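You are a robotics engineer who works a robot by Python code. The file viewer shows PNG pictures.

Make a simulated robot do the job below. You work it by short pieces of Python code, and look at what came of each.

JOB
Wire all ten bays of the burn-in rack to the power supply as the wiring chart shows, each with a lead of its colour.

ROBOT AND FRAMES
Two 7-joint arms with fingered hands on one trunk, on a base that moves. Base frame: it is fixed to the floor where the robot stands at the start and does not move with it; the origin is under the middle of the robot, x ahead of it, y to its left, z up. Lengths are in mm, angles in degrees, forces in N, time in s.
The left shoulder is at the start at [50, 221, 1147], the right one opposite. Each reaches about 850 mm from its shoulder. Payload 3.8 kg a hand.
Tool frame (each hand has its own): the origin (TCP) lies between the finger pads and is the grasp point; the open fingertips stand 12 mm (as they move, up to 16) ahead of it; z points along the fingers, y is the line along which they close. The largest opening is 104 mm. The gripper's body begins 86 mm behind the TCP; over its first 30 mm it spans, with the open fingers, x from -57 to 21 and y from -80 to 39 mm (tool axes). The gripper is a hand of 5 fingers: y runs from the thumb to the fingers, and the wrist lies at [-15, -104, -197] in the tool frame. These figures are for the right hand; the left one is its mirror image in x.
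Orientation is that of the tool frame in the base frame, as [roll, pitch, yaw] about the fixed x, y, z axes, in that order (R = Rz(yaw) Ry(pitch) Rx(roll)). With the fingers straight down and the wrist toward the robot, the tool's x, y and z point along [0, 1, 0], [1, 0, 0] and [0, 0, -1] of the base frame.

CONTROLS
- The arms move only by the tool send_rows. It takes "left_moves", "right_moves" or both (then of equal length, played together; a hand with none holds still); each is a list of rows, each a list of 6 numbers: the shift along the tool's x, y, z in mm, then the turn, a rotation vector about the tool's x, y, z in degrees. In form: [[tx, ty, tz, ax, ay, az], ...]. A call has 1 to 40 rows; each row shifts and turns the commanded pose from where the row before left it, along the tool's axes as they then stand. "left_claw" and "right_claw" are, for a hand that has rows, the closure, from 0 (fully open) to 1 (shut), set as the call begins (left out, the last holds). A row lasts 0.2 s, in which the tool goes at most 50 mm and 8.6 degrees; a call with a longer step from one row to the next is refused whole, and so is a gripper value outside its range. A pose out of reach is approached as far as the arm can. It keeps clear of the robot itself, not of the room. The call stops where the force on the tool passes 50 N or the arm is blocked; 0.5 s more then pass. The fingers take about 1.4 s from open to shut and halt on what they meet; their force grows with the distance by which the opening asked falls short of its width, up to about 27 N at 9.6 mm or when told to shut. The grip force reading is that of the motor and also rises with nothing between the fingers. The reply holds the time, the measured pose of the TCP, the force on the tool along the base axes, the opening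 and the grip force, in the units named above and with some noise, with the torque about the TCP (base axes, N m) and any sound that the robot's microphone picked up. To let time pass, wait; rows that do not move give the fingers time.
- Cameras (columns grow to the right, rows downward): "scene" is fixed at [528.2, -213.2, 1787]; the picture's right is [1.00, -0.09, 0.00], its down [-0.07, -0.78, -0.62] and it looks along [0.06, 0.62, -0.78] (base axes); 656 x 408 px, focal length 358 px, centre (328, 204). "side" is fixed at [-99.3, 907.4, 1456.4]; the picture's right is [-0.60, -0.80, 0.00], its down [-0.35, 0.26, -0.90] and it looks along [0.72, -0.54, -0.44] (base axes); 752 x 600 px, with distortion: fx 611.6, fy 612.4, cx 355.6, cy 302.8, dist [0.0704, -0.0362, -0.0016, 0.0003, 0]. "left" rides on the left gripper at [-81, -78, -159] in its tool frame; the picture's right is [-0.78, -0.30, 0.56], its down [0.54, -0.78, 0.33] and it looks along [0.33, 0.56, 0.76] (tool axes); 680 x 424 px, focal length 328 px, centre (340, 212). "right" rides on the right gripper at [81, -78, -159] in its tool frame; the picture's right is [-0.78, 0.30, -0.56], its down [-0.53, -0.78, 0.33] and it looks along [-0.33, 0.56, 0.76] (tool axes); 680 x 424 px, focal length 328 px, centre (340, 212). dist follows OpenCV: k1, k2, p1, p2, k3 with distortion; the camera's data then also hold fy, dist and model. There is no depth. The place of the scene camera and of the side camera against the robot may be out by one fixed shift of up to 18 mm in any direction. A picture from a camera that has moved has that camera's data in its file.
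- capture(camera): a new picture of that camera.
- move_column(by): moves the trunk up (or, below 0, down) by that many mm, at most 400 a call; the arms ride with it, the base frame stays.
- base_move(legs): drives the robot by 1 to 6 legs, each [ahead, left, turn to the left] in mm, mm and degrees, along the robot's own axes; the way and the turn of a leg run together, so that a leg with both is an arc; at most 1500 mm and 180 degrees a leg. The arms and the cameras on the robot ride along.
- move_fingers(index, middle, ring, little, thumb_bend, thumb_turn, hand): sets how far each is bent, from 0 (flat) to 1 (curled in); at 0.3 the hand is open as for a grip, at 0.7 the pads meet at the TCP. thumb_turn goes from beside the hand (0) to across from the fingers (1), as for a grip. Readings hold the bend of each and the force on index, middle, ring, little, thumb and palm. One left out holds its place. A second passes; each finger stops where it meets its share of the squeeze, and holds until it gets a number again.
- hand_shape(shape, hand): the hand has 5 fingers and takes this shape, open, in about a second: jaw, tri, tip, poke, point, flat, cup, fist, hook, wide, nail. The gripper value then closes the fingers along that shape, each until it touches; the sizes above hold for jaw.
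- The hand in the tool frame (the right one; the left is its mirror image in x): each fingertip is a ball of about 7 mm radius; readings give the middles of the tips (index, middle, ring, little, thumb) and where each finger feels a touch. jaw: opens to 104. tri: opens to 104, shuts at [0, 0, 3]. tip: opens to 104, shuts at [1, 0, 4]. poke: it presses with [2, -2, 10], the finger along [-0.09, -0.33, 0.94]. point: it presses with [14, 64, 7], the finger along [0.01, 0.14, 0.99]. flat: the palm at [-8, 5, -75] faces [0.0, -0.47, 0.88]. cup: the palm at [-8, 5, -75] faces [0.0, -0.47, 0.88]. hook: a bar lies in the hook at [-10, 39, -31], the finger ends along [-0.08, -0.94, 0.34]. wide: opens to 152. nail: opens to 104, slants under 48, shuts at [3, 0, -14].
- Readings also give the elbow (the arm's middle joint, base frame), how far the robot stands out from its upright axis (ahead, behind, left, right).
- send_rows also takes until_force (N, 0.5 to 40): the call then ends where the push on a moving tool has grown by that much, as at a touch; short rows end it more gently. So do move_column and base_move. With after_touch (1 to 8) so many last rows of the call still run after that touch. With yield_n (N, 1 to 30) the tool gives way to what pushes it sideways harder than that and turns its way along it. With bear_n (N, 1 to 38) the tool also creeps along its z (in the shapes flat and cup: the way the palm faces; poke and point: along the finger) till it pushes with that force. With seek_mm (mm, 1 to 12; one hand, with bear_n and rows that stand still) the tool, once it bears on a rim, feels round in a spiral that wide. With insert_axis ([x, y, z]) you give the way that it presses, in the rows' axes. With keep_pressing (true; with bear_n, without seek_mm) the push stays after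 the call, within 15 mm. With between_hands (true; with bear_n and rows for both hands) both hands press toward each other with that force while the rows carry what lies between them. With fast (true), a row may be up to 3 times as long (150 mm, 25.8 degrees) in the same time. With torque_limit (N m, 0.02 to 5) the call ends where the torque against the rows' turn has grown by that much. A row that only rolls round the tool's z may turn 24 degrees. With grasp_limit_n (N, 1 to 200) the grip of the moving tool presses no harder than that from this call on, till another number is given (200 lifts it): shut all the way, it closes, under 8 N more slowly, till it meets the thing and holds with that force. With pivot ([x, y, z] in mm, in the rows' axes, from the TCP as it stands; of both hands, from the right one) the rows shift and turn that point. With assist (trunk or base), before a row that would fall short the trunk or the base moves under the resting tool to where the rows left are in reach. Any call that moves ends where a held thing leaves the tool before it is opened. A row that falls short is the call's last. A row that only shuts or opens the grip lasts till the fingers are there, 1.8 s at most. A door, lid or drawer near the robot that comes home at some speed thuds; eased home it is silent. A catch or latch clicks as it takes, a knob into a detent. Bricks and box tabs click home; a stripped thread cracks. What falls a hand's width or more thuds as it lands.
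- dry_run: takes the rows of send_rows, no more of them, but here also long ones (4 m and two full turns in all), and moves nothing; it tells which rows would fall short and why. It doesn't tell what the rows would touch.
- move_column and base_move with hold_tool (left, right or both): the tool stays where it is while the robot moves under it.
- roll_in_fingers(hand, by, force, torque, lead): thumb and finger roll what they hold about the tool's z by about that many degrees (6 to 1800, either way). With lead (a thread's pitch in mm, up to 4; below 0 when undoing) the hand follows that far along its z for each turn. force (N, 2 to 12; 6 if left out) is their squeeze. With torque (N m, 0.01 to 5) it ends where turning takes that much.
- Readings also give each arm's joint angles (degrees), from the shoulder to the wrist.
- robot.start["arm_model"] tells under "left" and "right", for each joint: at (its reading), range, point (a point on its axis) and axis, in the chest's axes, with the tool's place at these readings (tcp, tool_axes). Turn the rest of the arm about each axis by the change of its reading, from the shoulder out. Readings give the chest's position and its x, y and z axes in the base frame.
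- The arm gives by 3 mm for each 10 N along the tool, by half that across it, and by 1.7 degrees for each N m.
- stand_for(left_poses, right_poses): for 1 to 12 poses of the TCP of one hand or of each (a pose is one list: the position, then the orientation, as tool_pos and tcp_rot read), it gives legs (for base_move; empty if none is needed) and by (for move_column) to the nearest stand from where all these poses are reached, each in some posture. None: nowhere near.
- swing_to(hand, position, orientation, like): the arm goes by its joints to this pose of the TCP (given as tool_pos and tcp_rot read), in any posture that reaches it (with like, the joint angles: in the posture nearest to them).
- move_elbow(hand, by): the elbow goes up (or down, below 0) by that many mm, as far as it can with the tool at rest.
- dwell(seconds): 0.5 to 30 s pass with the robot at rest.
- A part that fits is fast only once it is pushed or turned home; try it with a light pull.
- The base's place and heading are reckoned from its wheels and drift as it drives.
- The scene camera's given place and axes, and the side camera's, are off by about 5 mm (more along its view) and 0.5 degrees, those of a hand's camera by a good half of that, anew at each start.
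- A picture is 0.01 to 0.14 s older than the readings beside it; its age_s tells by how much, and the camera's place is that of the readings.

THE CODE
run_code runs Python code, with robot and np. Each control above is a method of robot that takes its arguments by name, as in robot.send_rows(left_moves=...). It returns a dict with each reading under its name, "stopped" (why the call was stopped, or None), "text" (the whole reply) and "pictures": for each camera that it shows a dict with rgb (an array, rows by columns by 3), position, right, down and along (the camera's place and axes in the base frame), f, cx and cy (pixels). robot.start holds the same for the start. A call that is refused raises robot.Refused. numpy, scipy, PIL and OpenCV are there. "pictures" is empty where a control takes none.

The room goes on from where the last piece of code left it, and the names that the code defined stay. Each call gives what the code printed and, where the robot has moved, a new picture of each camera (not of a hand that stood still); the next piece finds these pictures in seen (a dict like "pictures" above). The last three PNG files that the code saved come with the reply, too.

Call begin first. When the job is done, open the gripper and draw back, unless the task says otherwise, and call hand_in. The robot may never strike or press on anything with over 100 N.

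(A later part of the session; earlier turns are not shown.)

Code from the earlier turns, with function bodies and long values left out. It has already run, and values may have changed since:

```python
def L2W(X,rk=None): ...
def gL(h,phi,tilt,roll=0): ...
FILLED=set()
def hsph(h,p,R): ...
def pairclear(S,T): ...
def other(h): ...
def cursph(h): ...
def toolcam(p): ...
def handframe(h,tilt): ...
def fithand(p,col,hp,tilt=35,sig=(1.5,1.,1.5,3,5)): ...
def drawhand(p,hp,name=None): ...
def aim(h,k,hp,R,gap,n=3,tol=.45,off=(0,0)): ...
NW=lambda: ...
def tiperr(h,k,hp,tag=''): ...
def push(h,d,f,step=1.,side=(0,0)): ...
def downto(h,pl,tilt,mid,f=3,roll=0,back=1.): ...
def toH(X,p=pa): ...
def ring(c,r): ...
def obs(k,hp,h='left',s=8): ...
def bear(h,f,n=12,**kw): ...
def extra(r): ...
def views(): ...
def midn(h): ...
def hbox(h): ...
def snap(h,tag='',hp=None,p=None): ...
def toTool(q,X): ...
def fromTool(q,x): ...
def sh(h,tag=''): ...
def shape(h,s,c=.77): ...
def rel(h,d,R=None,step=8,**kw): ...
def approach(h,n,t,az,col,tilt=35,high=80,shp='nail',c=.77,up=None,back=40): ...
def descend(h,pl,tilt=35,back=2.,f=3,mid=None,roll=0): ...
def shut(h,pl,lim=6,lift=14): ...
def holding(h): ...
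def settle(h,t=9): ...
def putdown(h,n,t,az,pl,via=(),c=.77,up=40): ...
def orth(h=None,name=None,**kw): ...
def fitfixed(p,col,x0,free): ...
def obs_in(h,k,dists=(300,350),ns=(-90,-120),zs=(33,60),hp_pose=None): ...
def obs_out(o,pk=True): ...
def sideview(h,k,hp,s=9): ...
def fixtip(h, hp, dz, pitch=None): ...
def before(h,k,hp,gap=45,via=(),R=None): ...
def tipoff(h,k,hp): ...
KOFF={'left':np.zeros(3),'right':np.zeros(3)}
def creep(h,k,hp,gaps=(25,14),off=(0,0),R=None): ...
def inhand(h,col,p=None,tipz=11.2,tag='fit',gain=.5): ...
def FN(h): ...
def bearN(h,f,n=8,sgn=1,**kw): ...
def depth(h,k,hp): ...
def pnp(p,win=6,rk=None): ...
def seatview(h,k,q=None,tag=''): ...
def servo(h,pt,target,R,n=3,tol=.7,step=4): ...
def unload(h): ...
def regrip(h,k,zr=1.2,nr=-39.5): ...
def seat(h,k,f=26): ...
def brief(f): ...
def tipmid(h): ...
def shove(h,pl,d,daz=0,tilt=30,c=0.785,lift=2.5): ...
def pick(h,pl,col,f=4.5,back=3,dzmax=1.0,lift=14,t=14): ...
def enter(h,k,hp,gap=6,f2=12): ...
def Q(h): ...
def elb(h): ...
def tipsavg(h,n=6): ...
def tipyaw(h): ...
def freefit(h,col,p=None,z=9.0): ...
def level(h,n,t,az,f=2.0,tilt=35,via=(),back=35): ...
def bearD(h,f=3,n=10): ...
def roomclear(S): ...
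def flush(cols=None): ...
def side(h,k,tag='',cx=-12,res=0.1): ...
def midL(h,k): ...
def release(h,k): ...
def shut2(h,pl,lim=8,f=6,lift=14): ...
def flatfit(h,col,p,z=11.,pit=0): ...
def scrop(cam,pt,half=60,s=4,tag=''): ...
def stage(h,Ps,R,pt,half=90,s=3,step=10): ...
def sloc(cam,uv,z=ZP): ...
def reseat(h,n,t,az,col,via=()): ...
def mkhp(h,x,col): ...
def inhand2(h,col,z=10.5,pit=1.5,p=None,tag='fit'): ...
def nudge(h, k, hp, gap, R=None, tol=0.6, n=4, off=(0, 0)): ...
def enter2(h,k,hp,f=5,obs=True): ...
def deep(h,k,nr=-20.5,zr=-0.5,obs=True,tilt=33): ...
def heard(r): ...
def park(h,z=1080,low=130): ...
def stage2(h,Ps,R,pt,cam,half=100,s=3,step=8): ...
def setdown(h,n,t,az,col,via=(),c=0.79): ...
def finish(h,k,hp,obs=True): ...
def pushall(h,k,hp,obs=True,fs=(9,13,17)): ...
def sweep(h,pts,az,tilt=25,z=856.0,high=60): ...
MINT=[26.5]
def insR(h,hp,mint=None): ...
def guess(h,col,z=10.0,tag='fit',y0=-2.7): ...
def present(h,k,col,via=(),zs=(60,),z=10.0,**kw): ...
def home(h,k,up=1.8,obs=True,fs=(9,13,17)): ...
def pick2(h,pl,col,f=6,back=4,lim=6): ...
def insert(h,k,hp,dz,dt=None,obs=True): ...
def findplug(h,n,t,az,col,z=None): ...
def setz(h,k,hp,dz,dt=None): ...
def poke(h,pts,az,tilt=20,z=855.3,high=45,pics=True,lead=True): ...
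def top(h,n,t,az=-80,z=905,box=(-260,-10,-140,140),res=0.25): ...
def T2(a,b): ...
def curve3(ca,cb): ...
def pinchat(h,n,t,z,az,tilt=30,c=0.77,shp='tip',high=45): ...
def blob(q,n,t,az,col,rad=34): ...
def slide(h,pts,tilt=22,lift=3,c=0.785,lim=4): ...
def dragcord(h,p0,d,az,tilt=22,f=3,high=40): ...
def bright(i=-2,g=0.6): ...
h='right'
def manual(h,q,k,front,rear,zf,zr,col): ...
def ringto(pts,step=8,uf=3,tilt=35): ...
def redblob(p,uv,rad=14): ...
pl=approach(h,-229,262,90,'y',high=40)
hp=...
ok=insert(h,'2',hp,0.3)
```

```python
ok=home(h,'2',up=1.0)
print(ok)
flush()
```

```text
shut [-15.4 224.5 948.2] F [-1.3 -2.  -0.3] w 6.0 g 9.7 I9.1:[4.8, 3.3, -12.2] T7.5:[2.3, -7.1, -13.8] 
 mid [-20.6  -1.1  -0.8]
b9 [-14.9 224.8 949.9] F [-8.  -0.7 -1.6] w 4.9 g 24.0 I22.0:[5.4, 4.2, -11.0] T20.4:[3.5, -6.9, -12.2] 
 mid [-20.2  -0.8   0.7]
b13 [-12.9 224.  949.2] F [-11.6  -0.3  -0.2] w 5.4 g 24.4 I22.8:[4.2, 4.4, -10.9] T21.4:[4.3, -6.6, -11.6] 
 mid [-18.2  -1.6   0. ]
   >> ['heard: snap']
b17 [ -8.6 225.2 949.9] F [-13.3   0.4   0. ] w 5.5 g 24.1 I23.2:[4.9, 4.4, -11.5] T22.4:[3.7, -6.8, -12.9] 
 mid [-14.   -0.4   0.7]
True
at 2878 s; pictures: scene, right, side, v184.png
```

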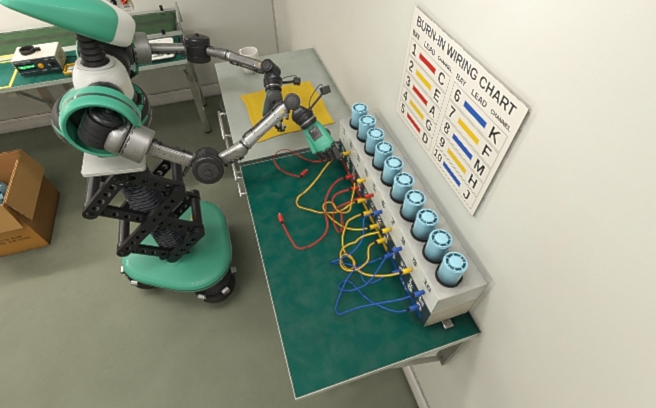

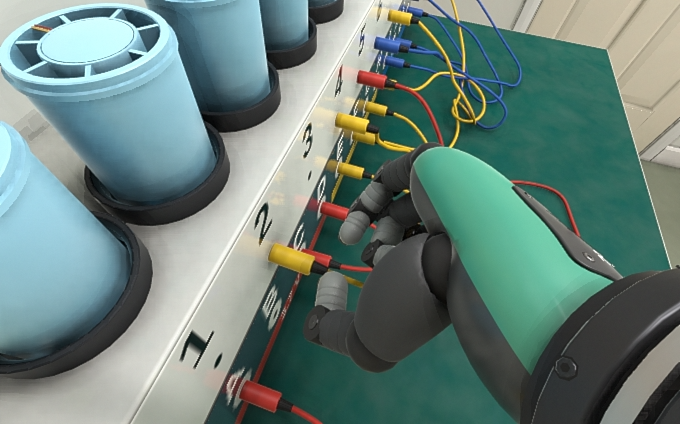

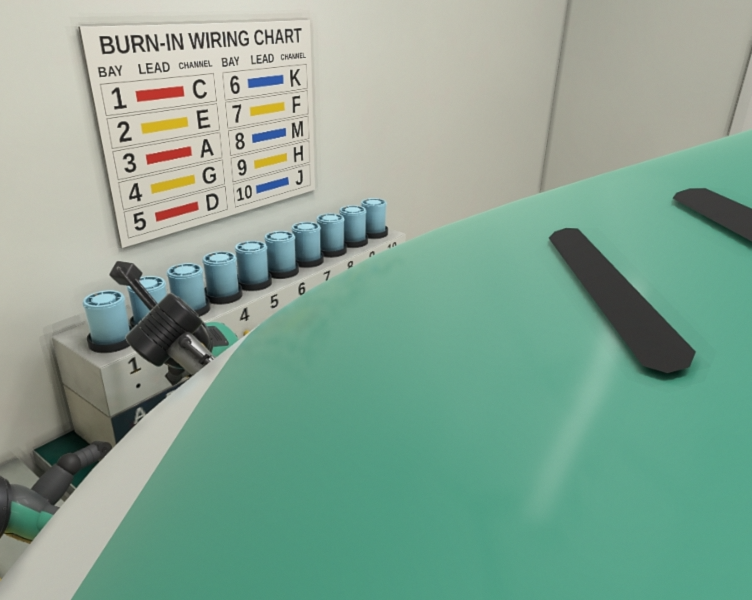

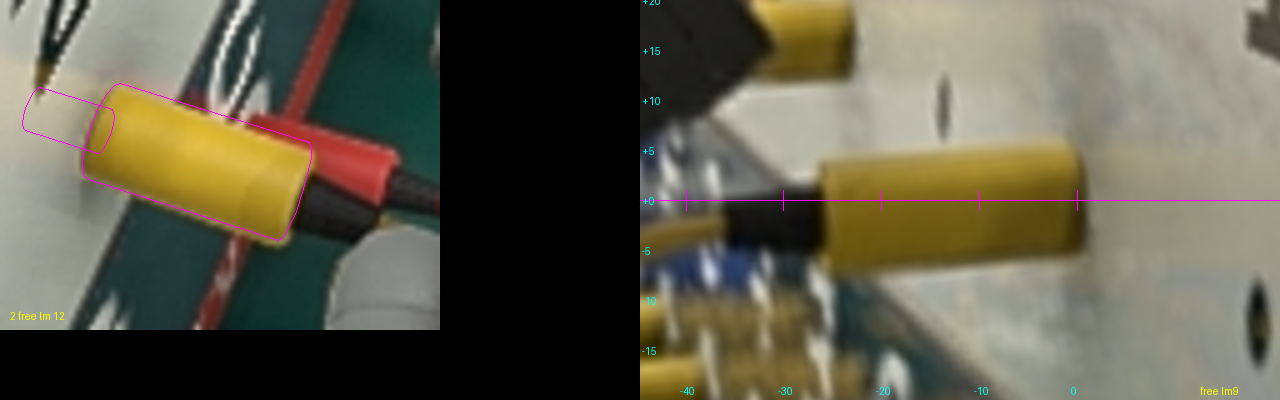

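```python
print(FILLED)
rel(h,[-60,0,35],step=12)
obs_out('left')
top(h,-250,170,70,960,box=(-370,-10,-20,420),res=0.36)
flush()
```

```text
{'C', 'G', 'D', '5', 'A', '7', 'K', '2', '6', 'E', 'M', '8', '4', '10', 'J', '9', 'F', 'H'}
park left None [-4.4, 77.4, 38.4, 134.7, 82.4, -73.3, 64.6]
 q [  30.   44.   18.  135.   64. -104.   55.] [-590. 1003.  967.]
at 2892 s; pictures: scene, right, left, side, t185.png
```

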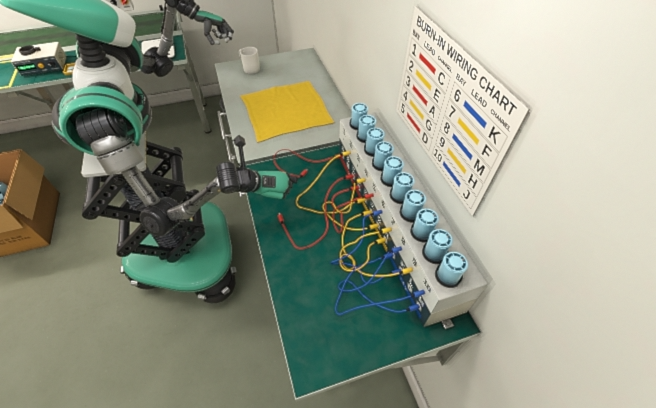

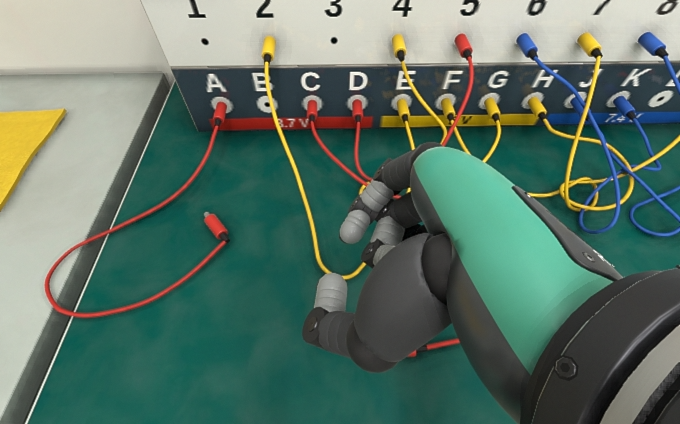

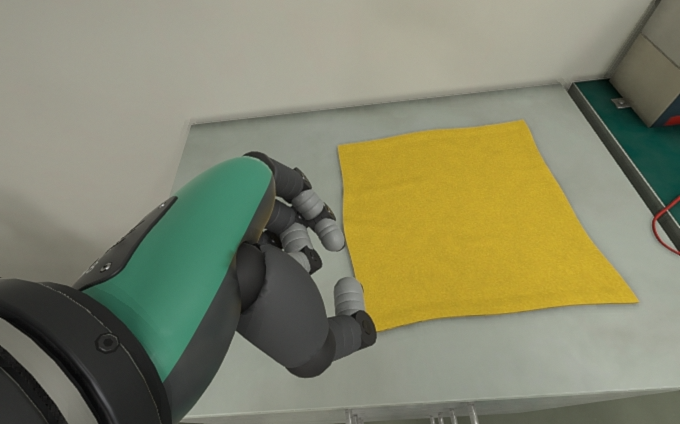

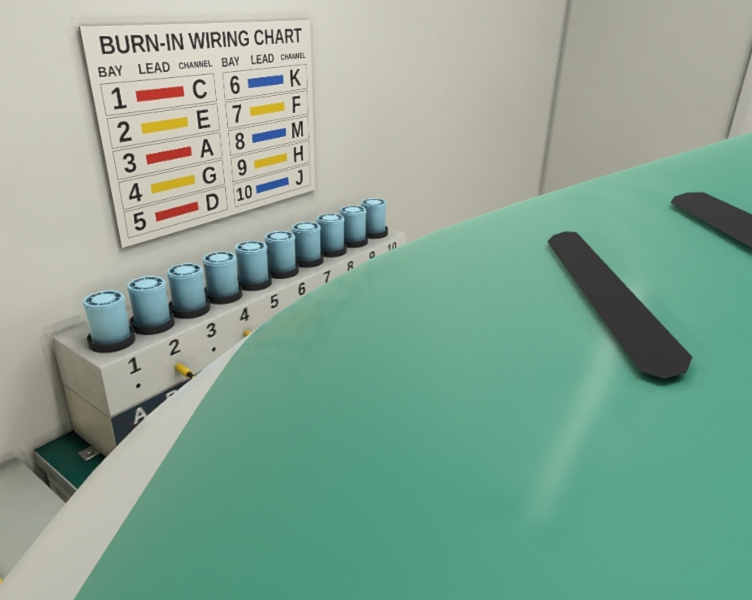

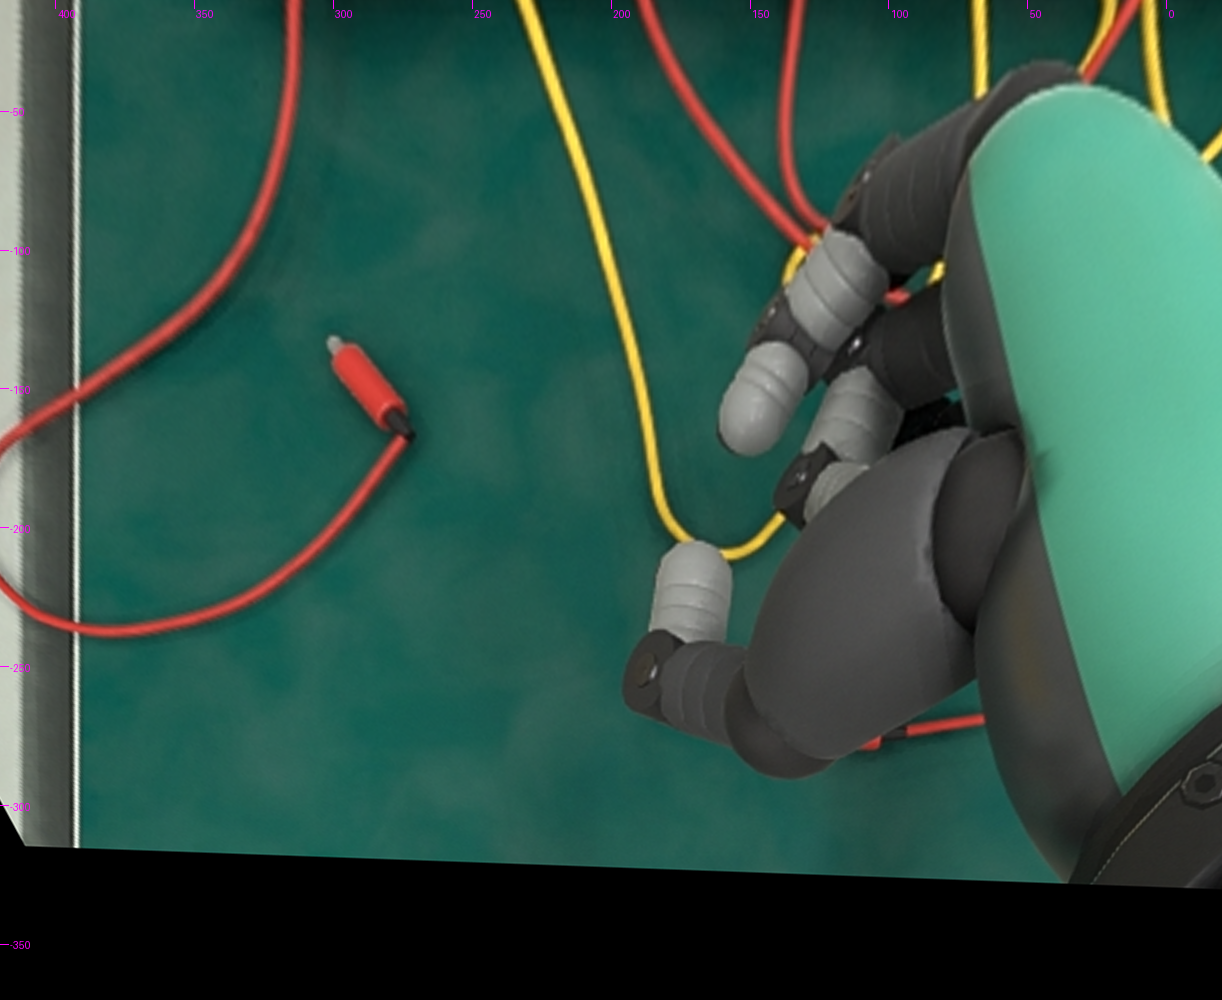

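```python
pl=approach(h,-148,287,38,'r',high=40)
print(pl['L'].round(1),pl['azL'])
flush()
```

```text
q [ 15.  13.   8. 117.   4. -77.  61.] elbow [-627.  282.  864.]
blob [   1.1 -148.9  287.7   38.9  318. ]
plug [-149.6  287.2  853. ] az 39.0 lm 4 rep [0.  0.8 0.1] rms 0.074
[-149.6  287.2  853. ] 38.971150185115874
at 2896 s; pictures: scene, right, side, v186.png
```

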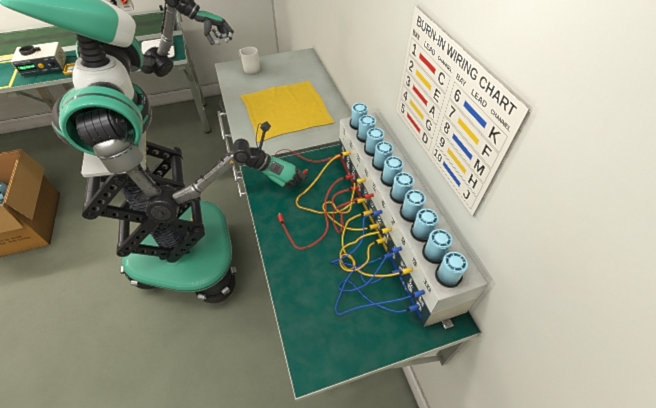

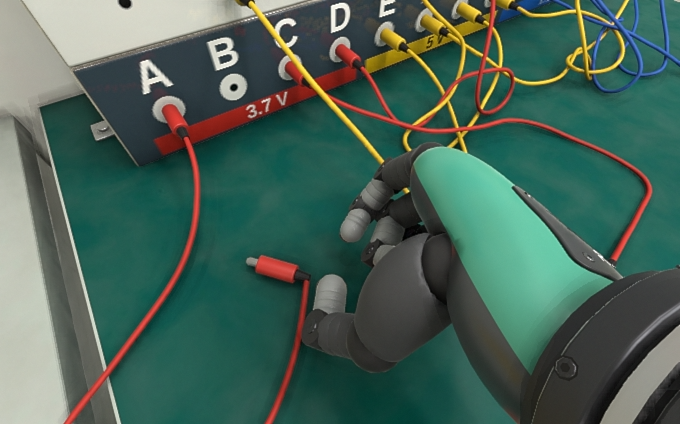

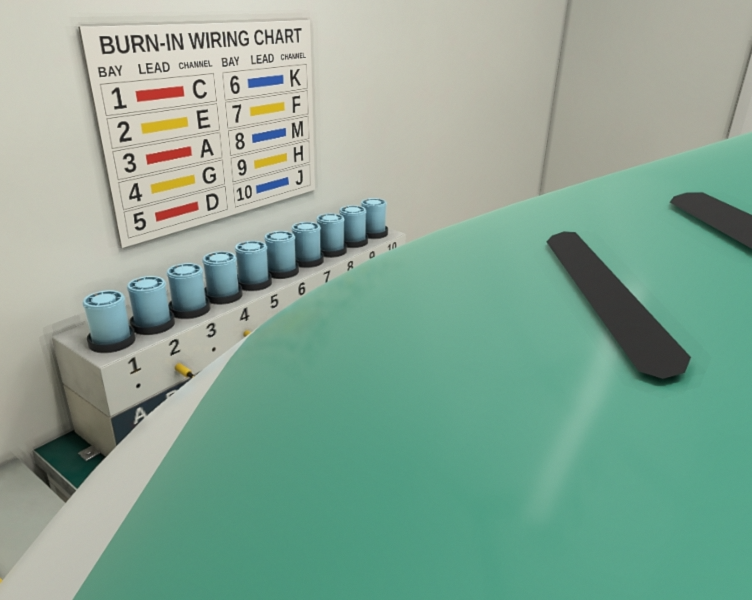

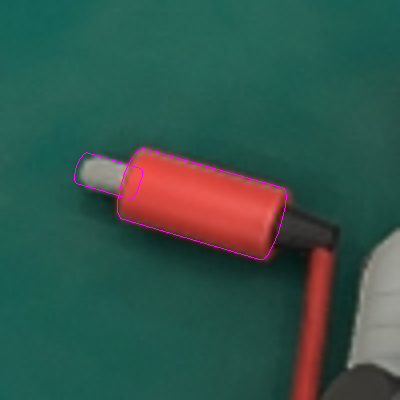

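```python
hp=pick2(h,pl,'r',back=3,f=7)
flush()
```

```text
down [-144.6  286.1  840.4] F [ 0.4 -0.5  6.3] w 24.6 g 0.1 R3.6:[-33.6, 24.0, -29.0] L2.0:[-43.4, 10.0, -41.3] T1.6:[-1.6, -22.7, -7.2] 
plug from pinch (along,left,up) [ 3.5  2.8 -0.7] lm 0 dz -1.7
shut [-144.8  286.   840. ] F [-0.4 -2.2  4.8] w 6.5 g 5.8 I6.4:[3.3, 3.9, -12.5] R0.5:[-34.0, 16.9, -30.2] L0.4:[-48.4, 10.1, -39.6] T6.4:[1.9, -8.5, -13.3] 
lift [-144.2  289.2  850.8] F [0.3 0.7 0. ] w 5.9 g 3.2 I2.5:[3.2, 3.9, -12.2] T2.6:[2.1, -8.3, -13.6] 
   flat yaw 0.4 -> pitch 6.7 w 5.9
inhand [-4.   2.5 10.   4.2  6.7] tip [17.3  4.1 12.5] 0.205
at 2907 s; pictures: scene, right, side, v187.png
```

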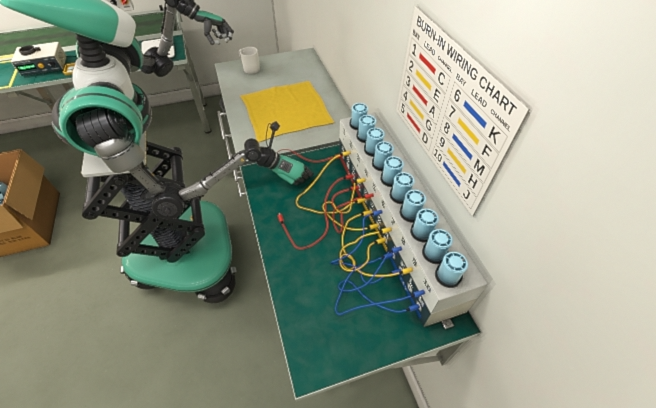

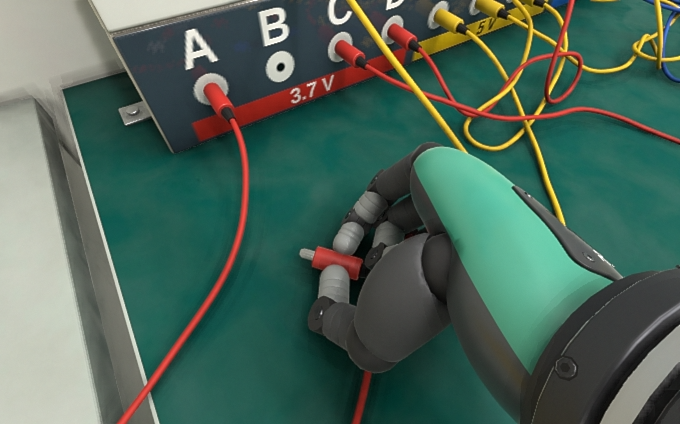

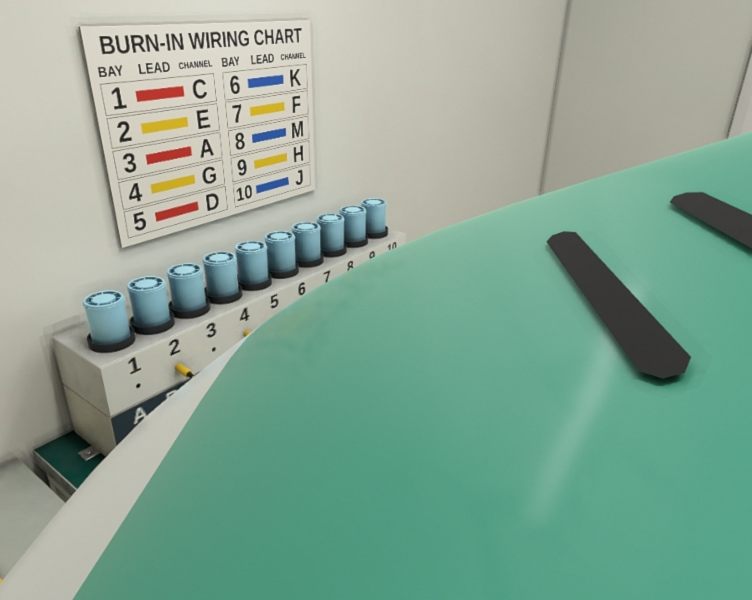

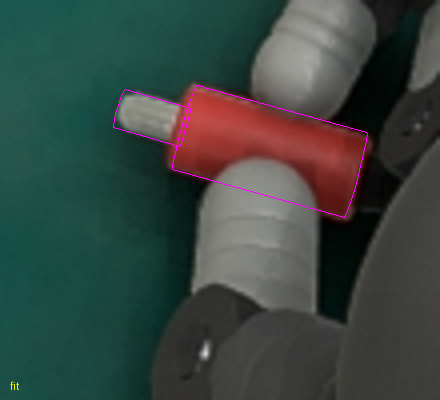

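```python
hp=present(h,'3','r',via=[(L2W([-160,280,905]),gL(h,35,33)),(L2W([-160,262,962]),gL(h,20,31)),(L2W([-145,185,965]),gL(h,5,29)),(L2W([-115,162,958]),gL(h,0,28))])
bright()
flush()
```

```text
flat yaw 0.3 -> pitch 6.9 w 5.9
inhand [-4.   2.5 10.   4.2  6.9] tip [17.3  4.1 12.6] 0.212
before [-65.4 158.8 953.7] F [0.4 0.6 0. ] w 5.9 g 3.0 I2.6:[2.1, 3.6, -10.6] T2.8:[0.3, -6.8, -12.6] 
q [ 57.  12.  -2.  72. -27. -94.  88.] elbow [-452.  291.  979.]
   flat yaw 0.5 -> pitch 6.4 w 5.9
inhand [-4.5  2.9 10.   6.5  6.4] tip [16.8  5.3 12.4] 0.218
  gap 32 tip [-31.6  -0.5  -0.3] lm 7
  gap 22 tip [-22.4   0.4   0.3] lm 5
 at [-6.2  1.9  2.3] [ 67.  11.  -5.  55. -27. -89.  95.] clear 8.0
view [ -90.  512. 1023.] [ 84.   3. -77.  55. -57.  56. -38.] m 26 cl 63
own lm 0 obs lm 8 tip [-8.1  0.2  1.5] axis [ 1.   -0.   -0.03]
at 2928 s; pictures: scene, right, left, side, v188.png
```

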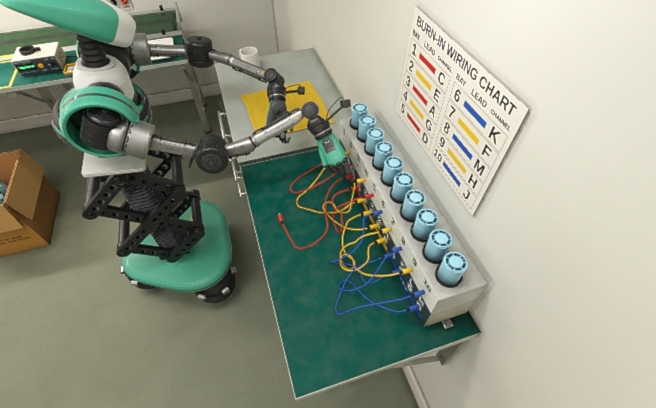

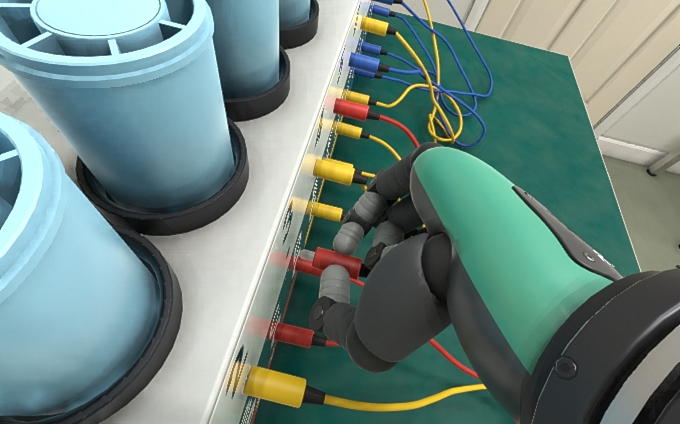

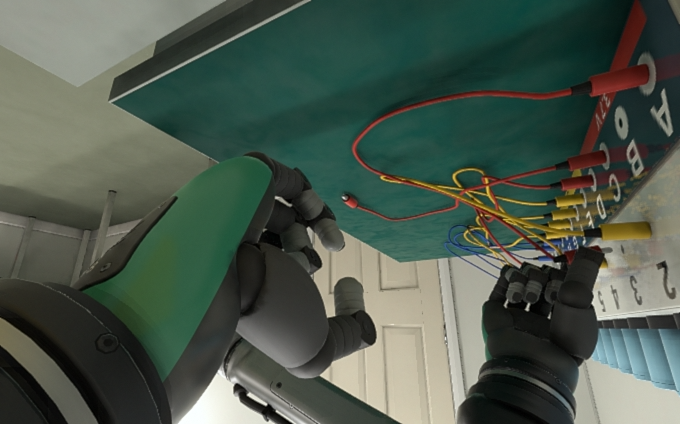

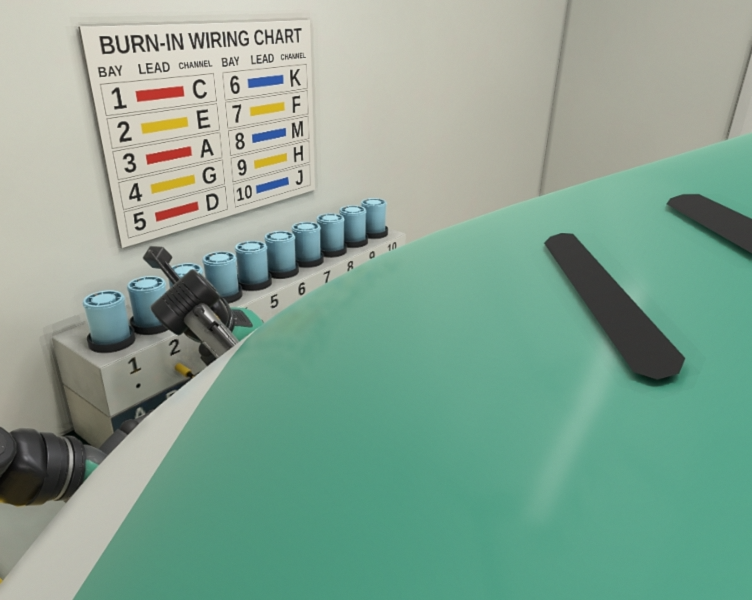

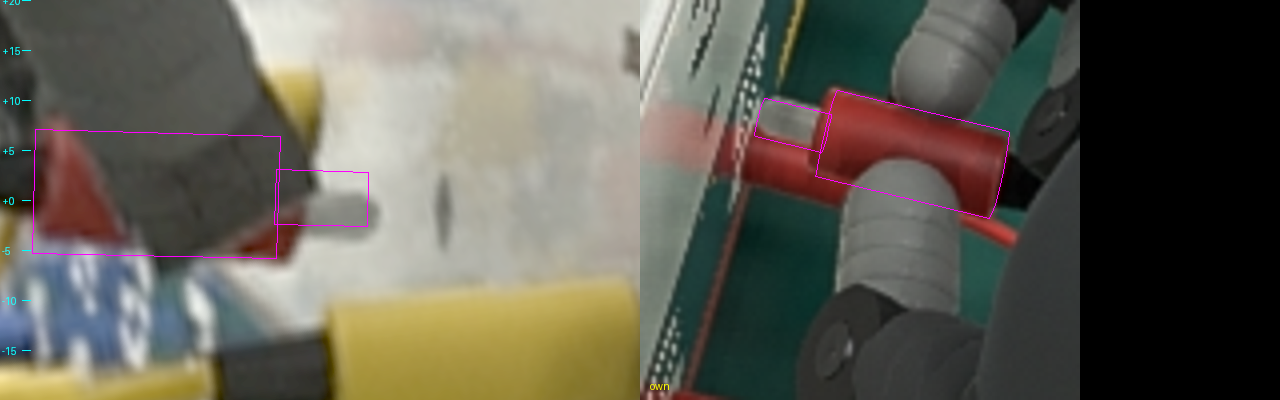

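```python
import dis
dis.dis(fixtip)
print(depth(h,'3',hp).round(1), KOFF, MINT)
```

```text
35           RESUME                   0

 37           LOAD_GLOBAL              0 (SV)
              LOAD_CONST               1 ('qa')
              BINARY_SUBSCR
              STORE_FAST               4 (qa)
              LOAD_GLOBAL              0 (SV)
              LOAD_CONST               2 ('T')
              BINARY_SUBSCR
              STORE_FAST               5 (T)
              LOAD_GLOBAL              3 (unit + NULL)
              LOAD_FAST_LOAD_FAST     84 (T, qa)
              LOAD_CONST               3 ('position')
              BINARY_SUBSCR
              BINARY_OP               10 (-)
              CALL                     1
              STORE_FAST_LOAD_FAST   101 (d, T)
              LOAD_FAST_LOAD_FAST     98 (d, dz)
              LOAD_FAST                6 (d)
              LOAD_GLOBAL              0 (SV)
              LOAD_CONST               4 ('v')
              BINARY_SUBSCR
              UNARY_NEGATIVE
              BINARY_OP                4 (@)
              BINARY_OP               11 (/)
              BINARY_OP                5 (*)
              BINARY_OP                0 (+)
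              STORE_FAST               7 (T2)

 38           LOAD_GLOBAL              5 (dict + NULL)
              LOAD_FAST                1 (hp)
              CALL                     1
              STORE_FAST               1 (hp)
              LOAD_GLOBAL              7 (toTool + NULL)
              LOAD_FAST_LOAD_FAST     71 (qa, T2)
              CALL                     2
              LOAD_FAST                1 (hp)
              LOAD_CONST               5 ('tip')
              STORE_SUBSCR

 39           LOAD_FAST                3 (pitch)
              POP_JUMP_IF_NONE        92 (to L1)

 40           LOAD_FAST                1 (hp)
              LOAD_CONST               6 ('x')
              BINARY_SUBSCR
              LOAD_ATTR                9 (copy + NULL|self)
              CALL                     0
              STORE_FAST_LOAD_FAST   136 (x, x)
              LOAD_CONST               7 (3)
              COPY                     2
              COPY                     2
              BINARY_SUBSCR
              LOAD_CONST               8 (0.47)
              LOAD_GLOBAL             10 (SG)
              LOAD_FAST                0 (h)
              BINARY_SUBSCR
              BINARY_OP                5 (*)
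              LOAD_FAST                3 (pitch)
              BINARY_OP                5 (*)
              BINARY_OP               23 (-=)
              SWAP                     3
              SWAP                     2
              STORE_SUBSCR
              LOAD_FAST                8 (x)
              LOAD_CONST               9 (4)
              COPY                     2
              COPY                     2
              BINARY_SUBSCR
              LOAD_FAST                3 (pitch)
              BINARY_OP               13 (+=)
              SWAP                     3
              SWAP                     2
              STORE_SUBSCR
              LOAD_FAST_LOAD_FAST    129 (x, hp)
              LOAD_CONST               6 ('x')
              STORE_SUBSCR
              LOAD_GLOBAL             12 (FF)
              LOAD_FAST                0 (h)
              BINARY_SUBSCR
              LOAD_GLOBAL             15 (dirv + NULL)
              LOAD_FAST                8 (x)
              LOAD_CONST               7 (3)
              BINARY_SUBSCR
              LOAD_FAST                8 (x)
              LOAD_CONST               9 (4)
              BINARY_SUBSCR
              CALL                     2
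              BINARY_OP                4 (@)
              LOAD_FAST                1 (hp)
              LOAD_CONST              10 ('a')
              STORE_SUBSCR

 41   L1:     LOAD_FAST                1 (hp)
              LOAD_CONST               5 ('tip')
              BINARY_SUBSCR
              LOAD_CONST              11 (21.5)
              LOAD_FAST                1 (hp)
              LOAD_CONST              10 ('a')
              BINARY_SUBSCR
              BINARY_OP                5 (*)
              BINARY_OP               10 (-)
              LOAD_FAST                1 (hp)
              LOAD_CONST              12 ('c')
              STORE_SUBSCR
              LOAD_GLOBAL             17 (print + NULL)
              LOAD_CONST              13 ('tip now')
              LOAD_GLOBAL             12 (FF)
              LOAD_FAST                0 (h)
              BINARY_SUBSCR
              LOAD_ATTR               18 (T)
              LOAD_FAST                1 (hp)
              LOAD_CONST               5 ('tip')
              BINARY_SUBSCR
              BINARY_OP                4 (@)
              LOAD_ATTR               21 (round + NULL|self)
              LOAD_CONST              14 (1)
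              CALL                     1
              LOAD_FAST                1 (hp)
              LOAD_CONST               6 ('x')
              BINARY_SUBSCR
              LOAD_CONST               7 (3)
              LOAD_CONST               0 (None)
              BINARY_SLICE
              CALL                     3
              POP_TOP
              LOAD_FAST                1 (hp)
              RETURN_VALUE
[-6.2  1.8  2.1] {'left': array([-0.74,  1.25, -0.01]), 'right': array([-0.33, -0.07, -0.91])} [20]
at 2928 s; pictures: none, as the robot has not moved
```

```python
k='3'
hp=fixtip(h,hp,-1.6,pitch=-5)
rel(h,[-14,0,1])
R=insR(h,hp)
print(nudge(h,k,hp,28,R=R,n=1).round(1))
creep(h,k,hp,gaps=(26,20),R=R)
print(nudge(h,k,hp,8).round(1),Q(h))
sideview(h,k,hp)
bright()
flush()
```

```text
tip now [17.2  4.5 10.7] [4.17 1.41]
[-29.5  -1.8   2.5]
  gap 26 tip [-25.9  -0.1   0.2] lm 8
  gap 20 tip [-20.    0.5  -0.7] lm 8
[-7.5 -0.1  0.4] [ 61.  12.  -4.  63. -27. -86.  95.]
own lm 5 obs lm 8 tip [-7.5  0.1 -0.1] axis [ 1.    0.   -0.03]
at 2936 s; pictures: scene, right, side, v189.png
```

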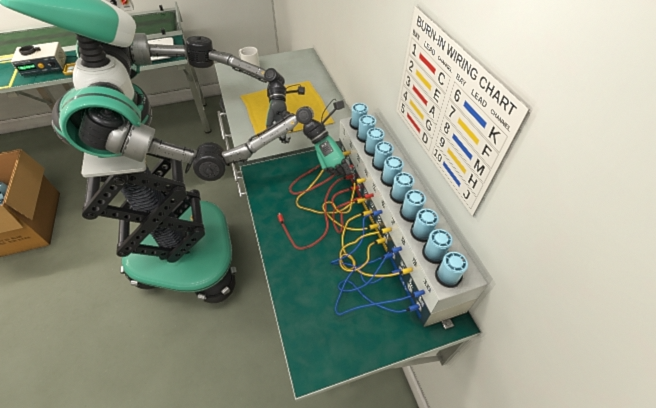

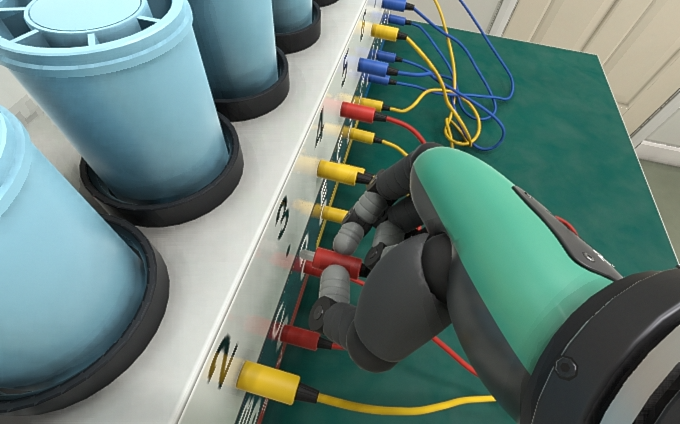

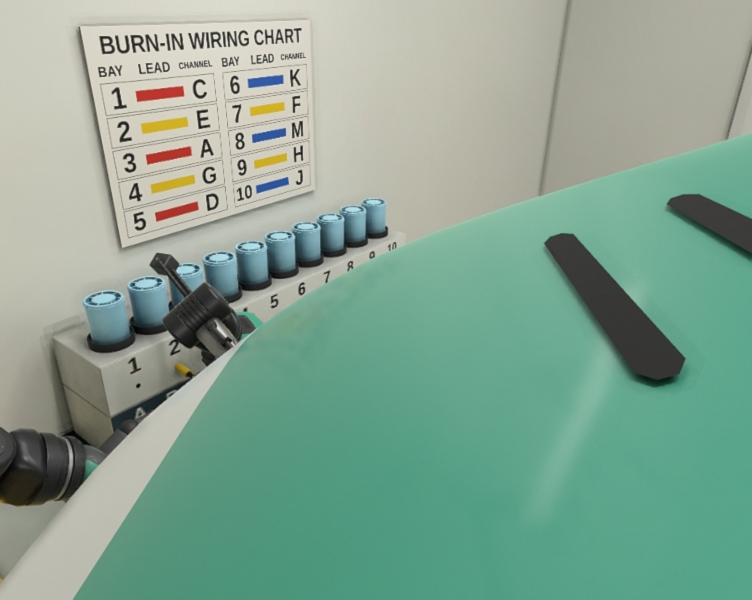

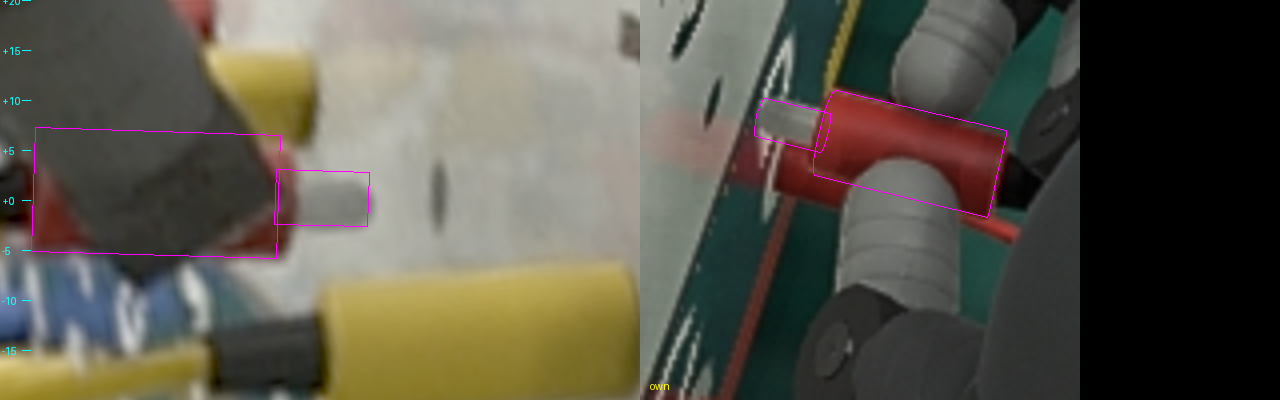

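```python
ok=insert(h,'3',hp,-0.5)
print(ok)
flush()
```

```text
at [-2.2 -0.4 -1. ]
mouth [-17.1 161.2 954.5] F [-1.7 -0.7 -0.2] w 5.9 g 2.8 I3.3:[2.5, 4.0, -10.5] T2.8:[1.7, -7.6, -13.2] 
 depth [1.2 1.5 0.5]
b5 [-14.7 160.1 953.6] F [-4.6 -1.4  0.6] w 5.0 g 12.6 I11.1:[1.6, 2.8, -9.5] T10.1:[2.0, -7.9, -11.3] 
 depth [ 3.6  0.3 -0.4]
b9 [-13.4 160.  954.4] F [-7.1 -1.5 -0.4] w 4.6 g 23.9 I21.4:[1.8, 3.8, -7.8] T20.2:[2.9, -7.9, -9.6] 
 depth [4.9 0.2 0.4]
b13 [ -9.1 160.3 954.9] F [-8.4 -0.5 -0.3] w 4.5 g 23.4 I21.1:[2.3, 4.7, -9.4] T19.8:[2.4, -6.6, -10.1] 
 depth [9.2 0.6 0.9]
   >> ['heard: snap']
b17 [ -6.1 158.9 954.2] F [-16.3   0.6  -3.3] w 4.6 g 24.2 I23.1:[1.7, 3.1, -8.3] T21.5:[1.9, -7.2, -9.8] 
 depth [12.2 -0.9  0.1]
True
at 2952 s; pictures: scene, right, side, v190.png
```

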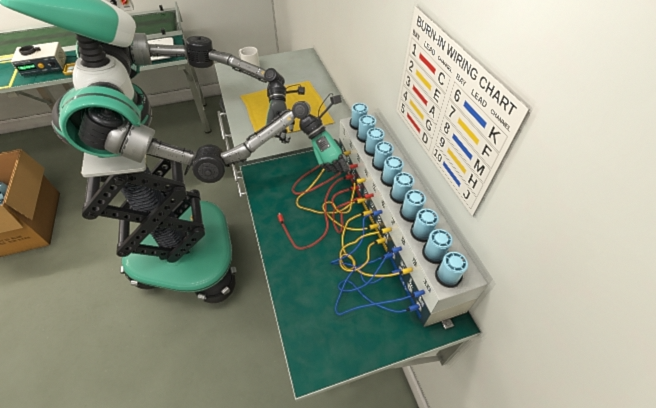

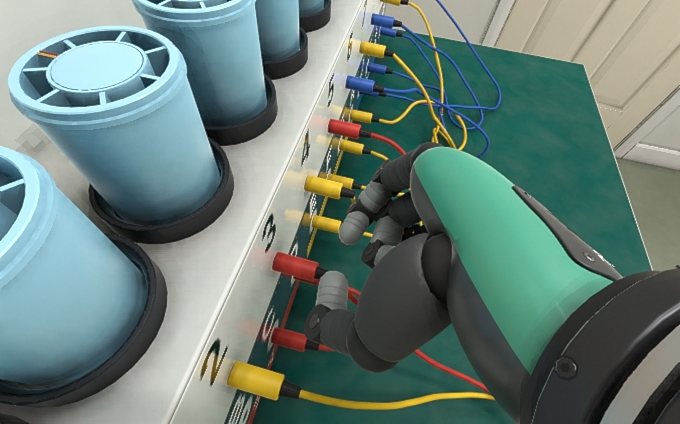

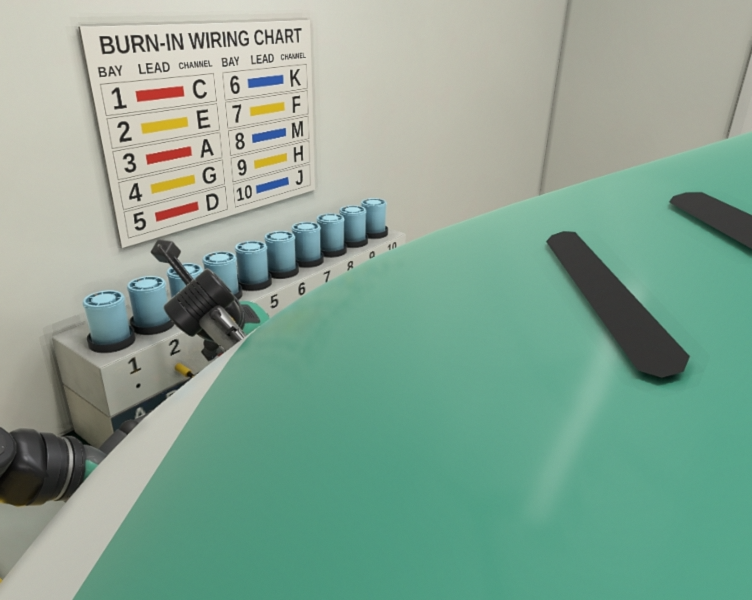

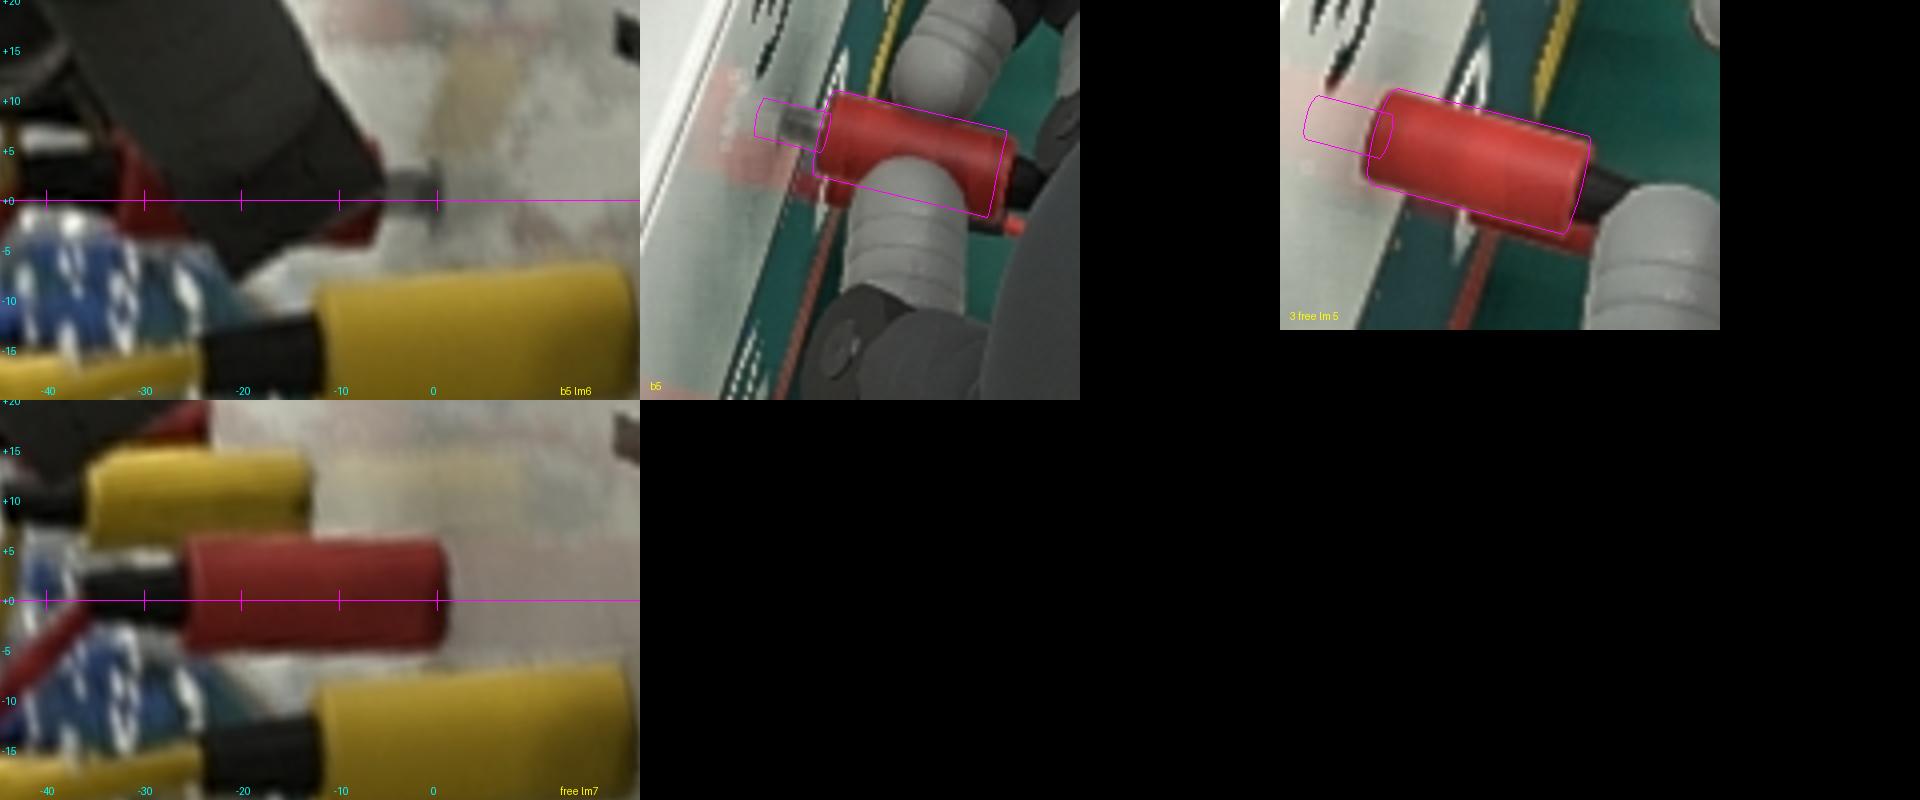

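```python
print(FILLED)
rel(h,[-60,0,35],step=12)
obs_out('left')
top(h,-270,30,80,960,box=(-370,-10,-60,380),res=0.36)
flush()
```

```text
{'5', '3', 'A', 'M', 'D', 'K', 'E', '8', '4', '10', 'J', 'C', '9', 'H', 'G', '7', '2', '6', 'F'}
park left None [-2.4, 76.9, 36.5, 134.6, 82.3, -74.0, 64.6]
 q [  30.   44.   18.  135.   64. -104.   55.] [-589. 1003.  964.]
at 2967 s; pictures: scene, right, left, side, t191.png
```

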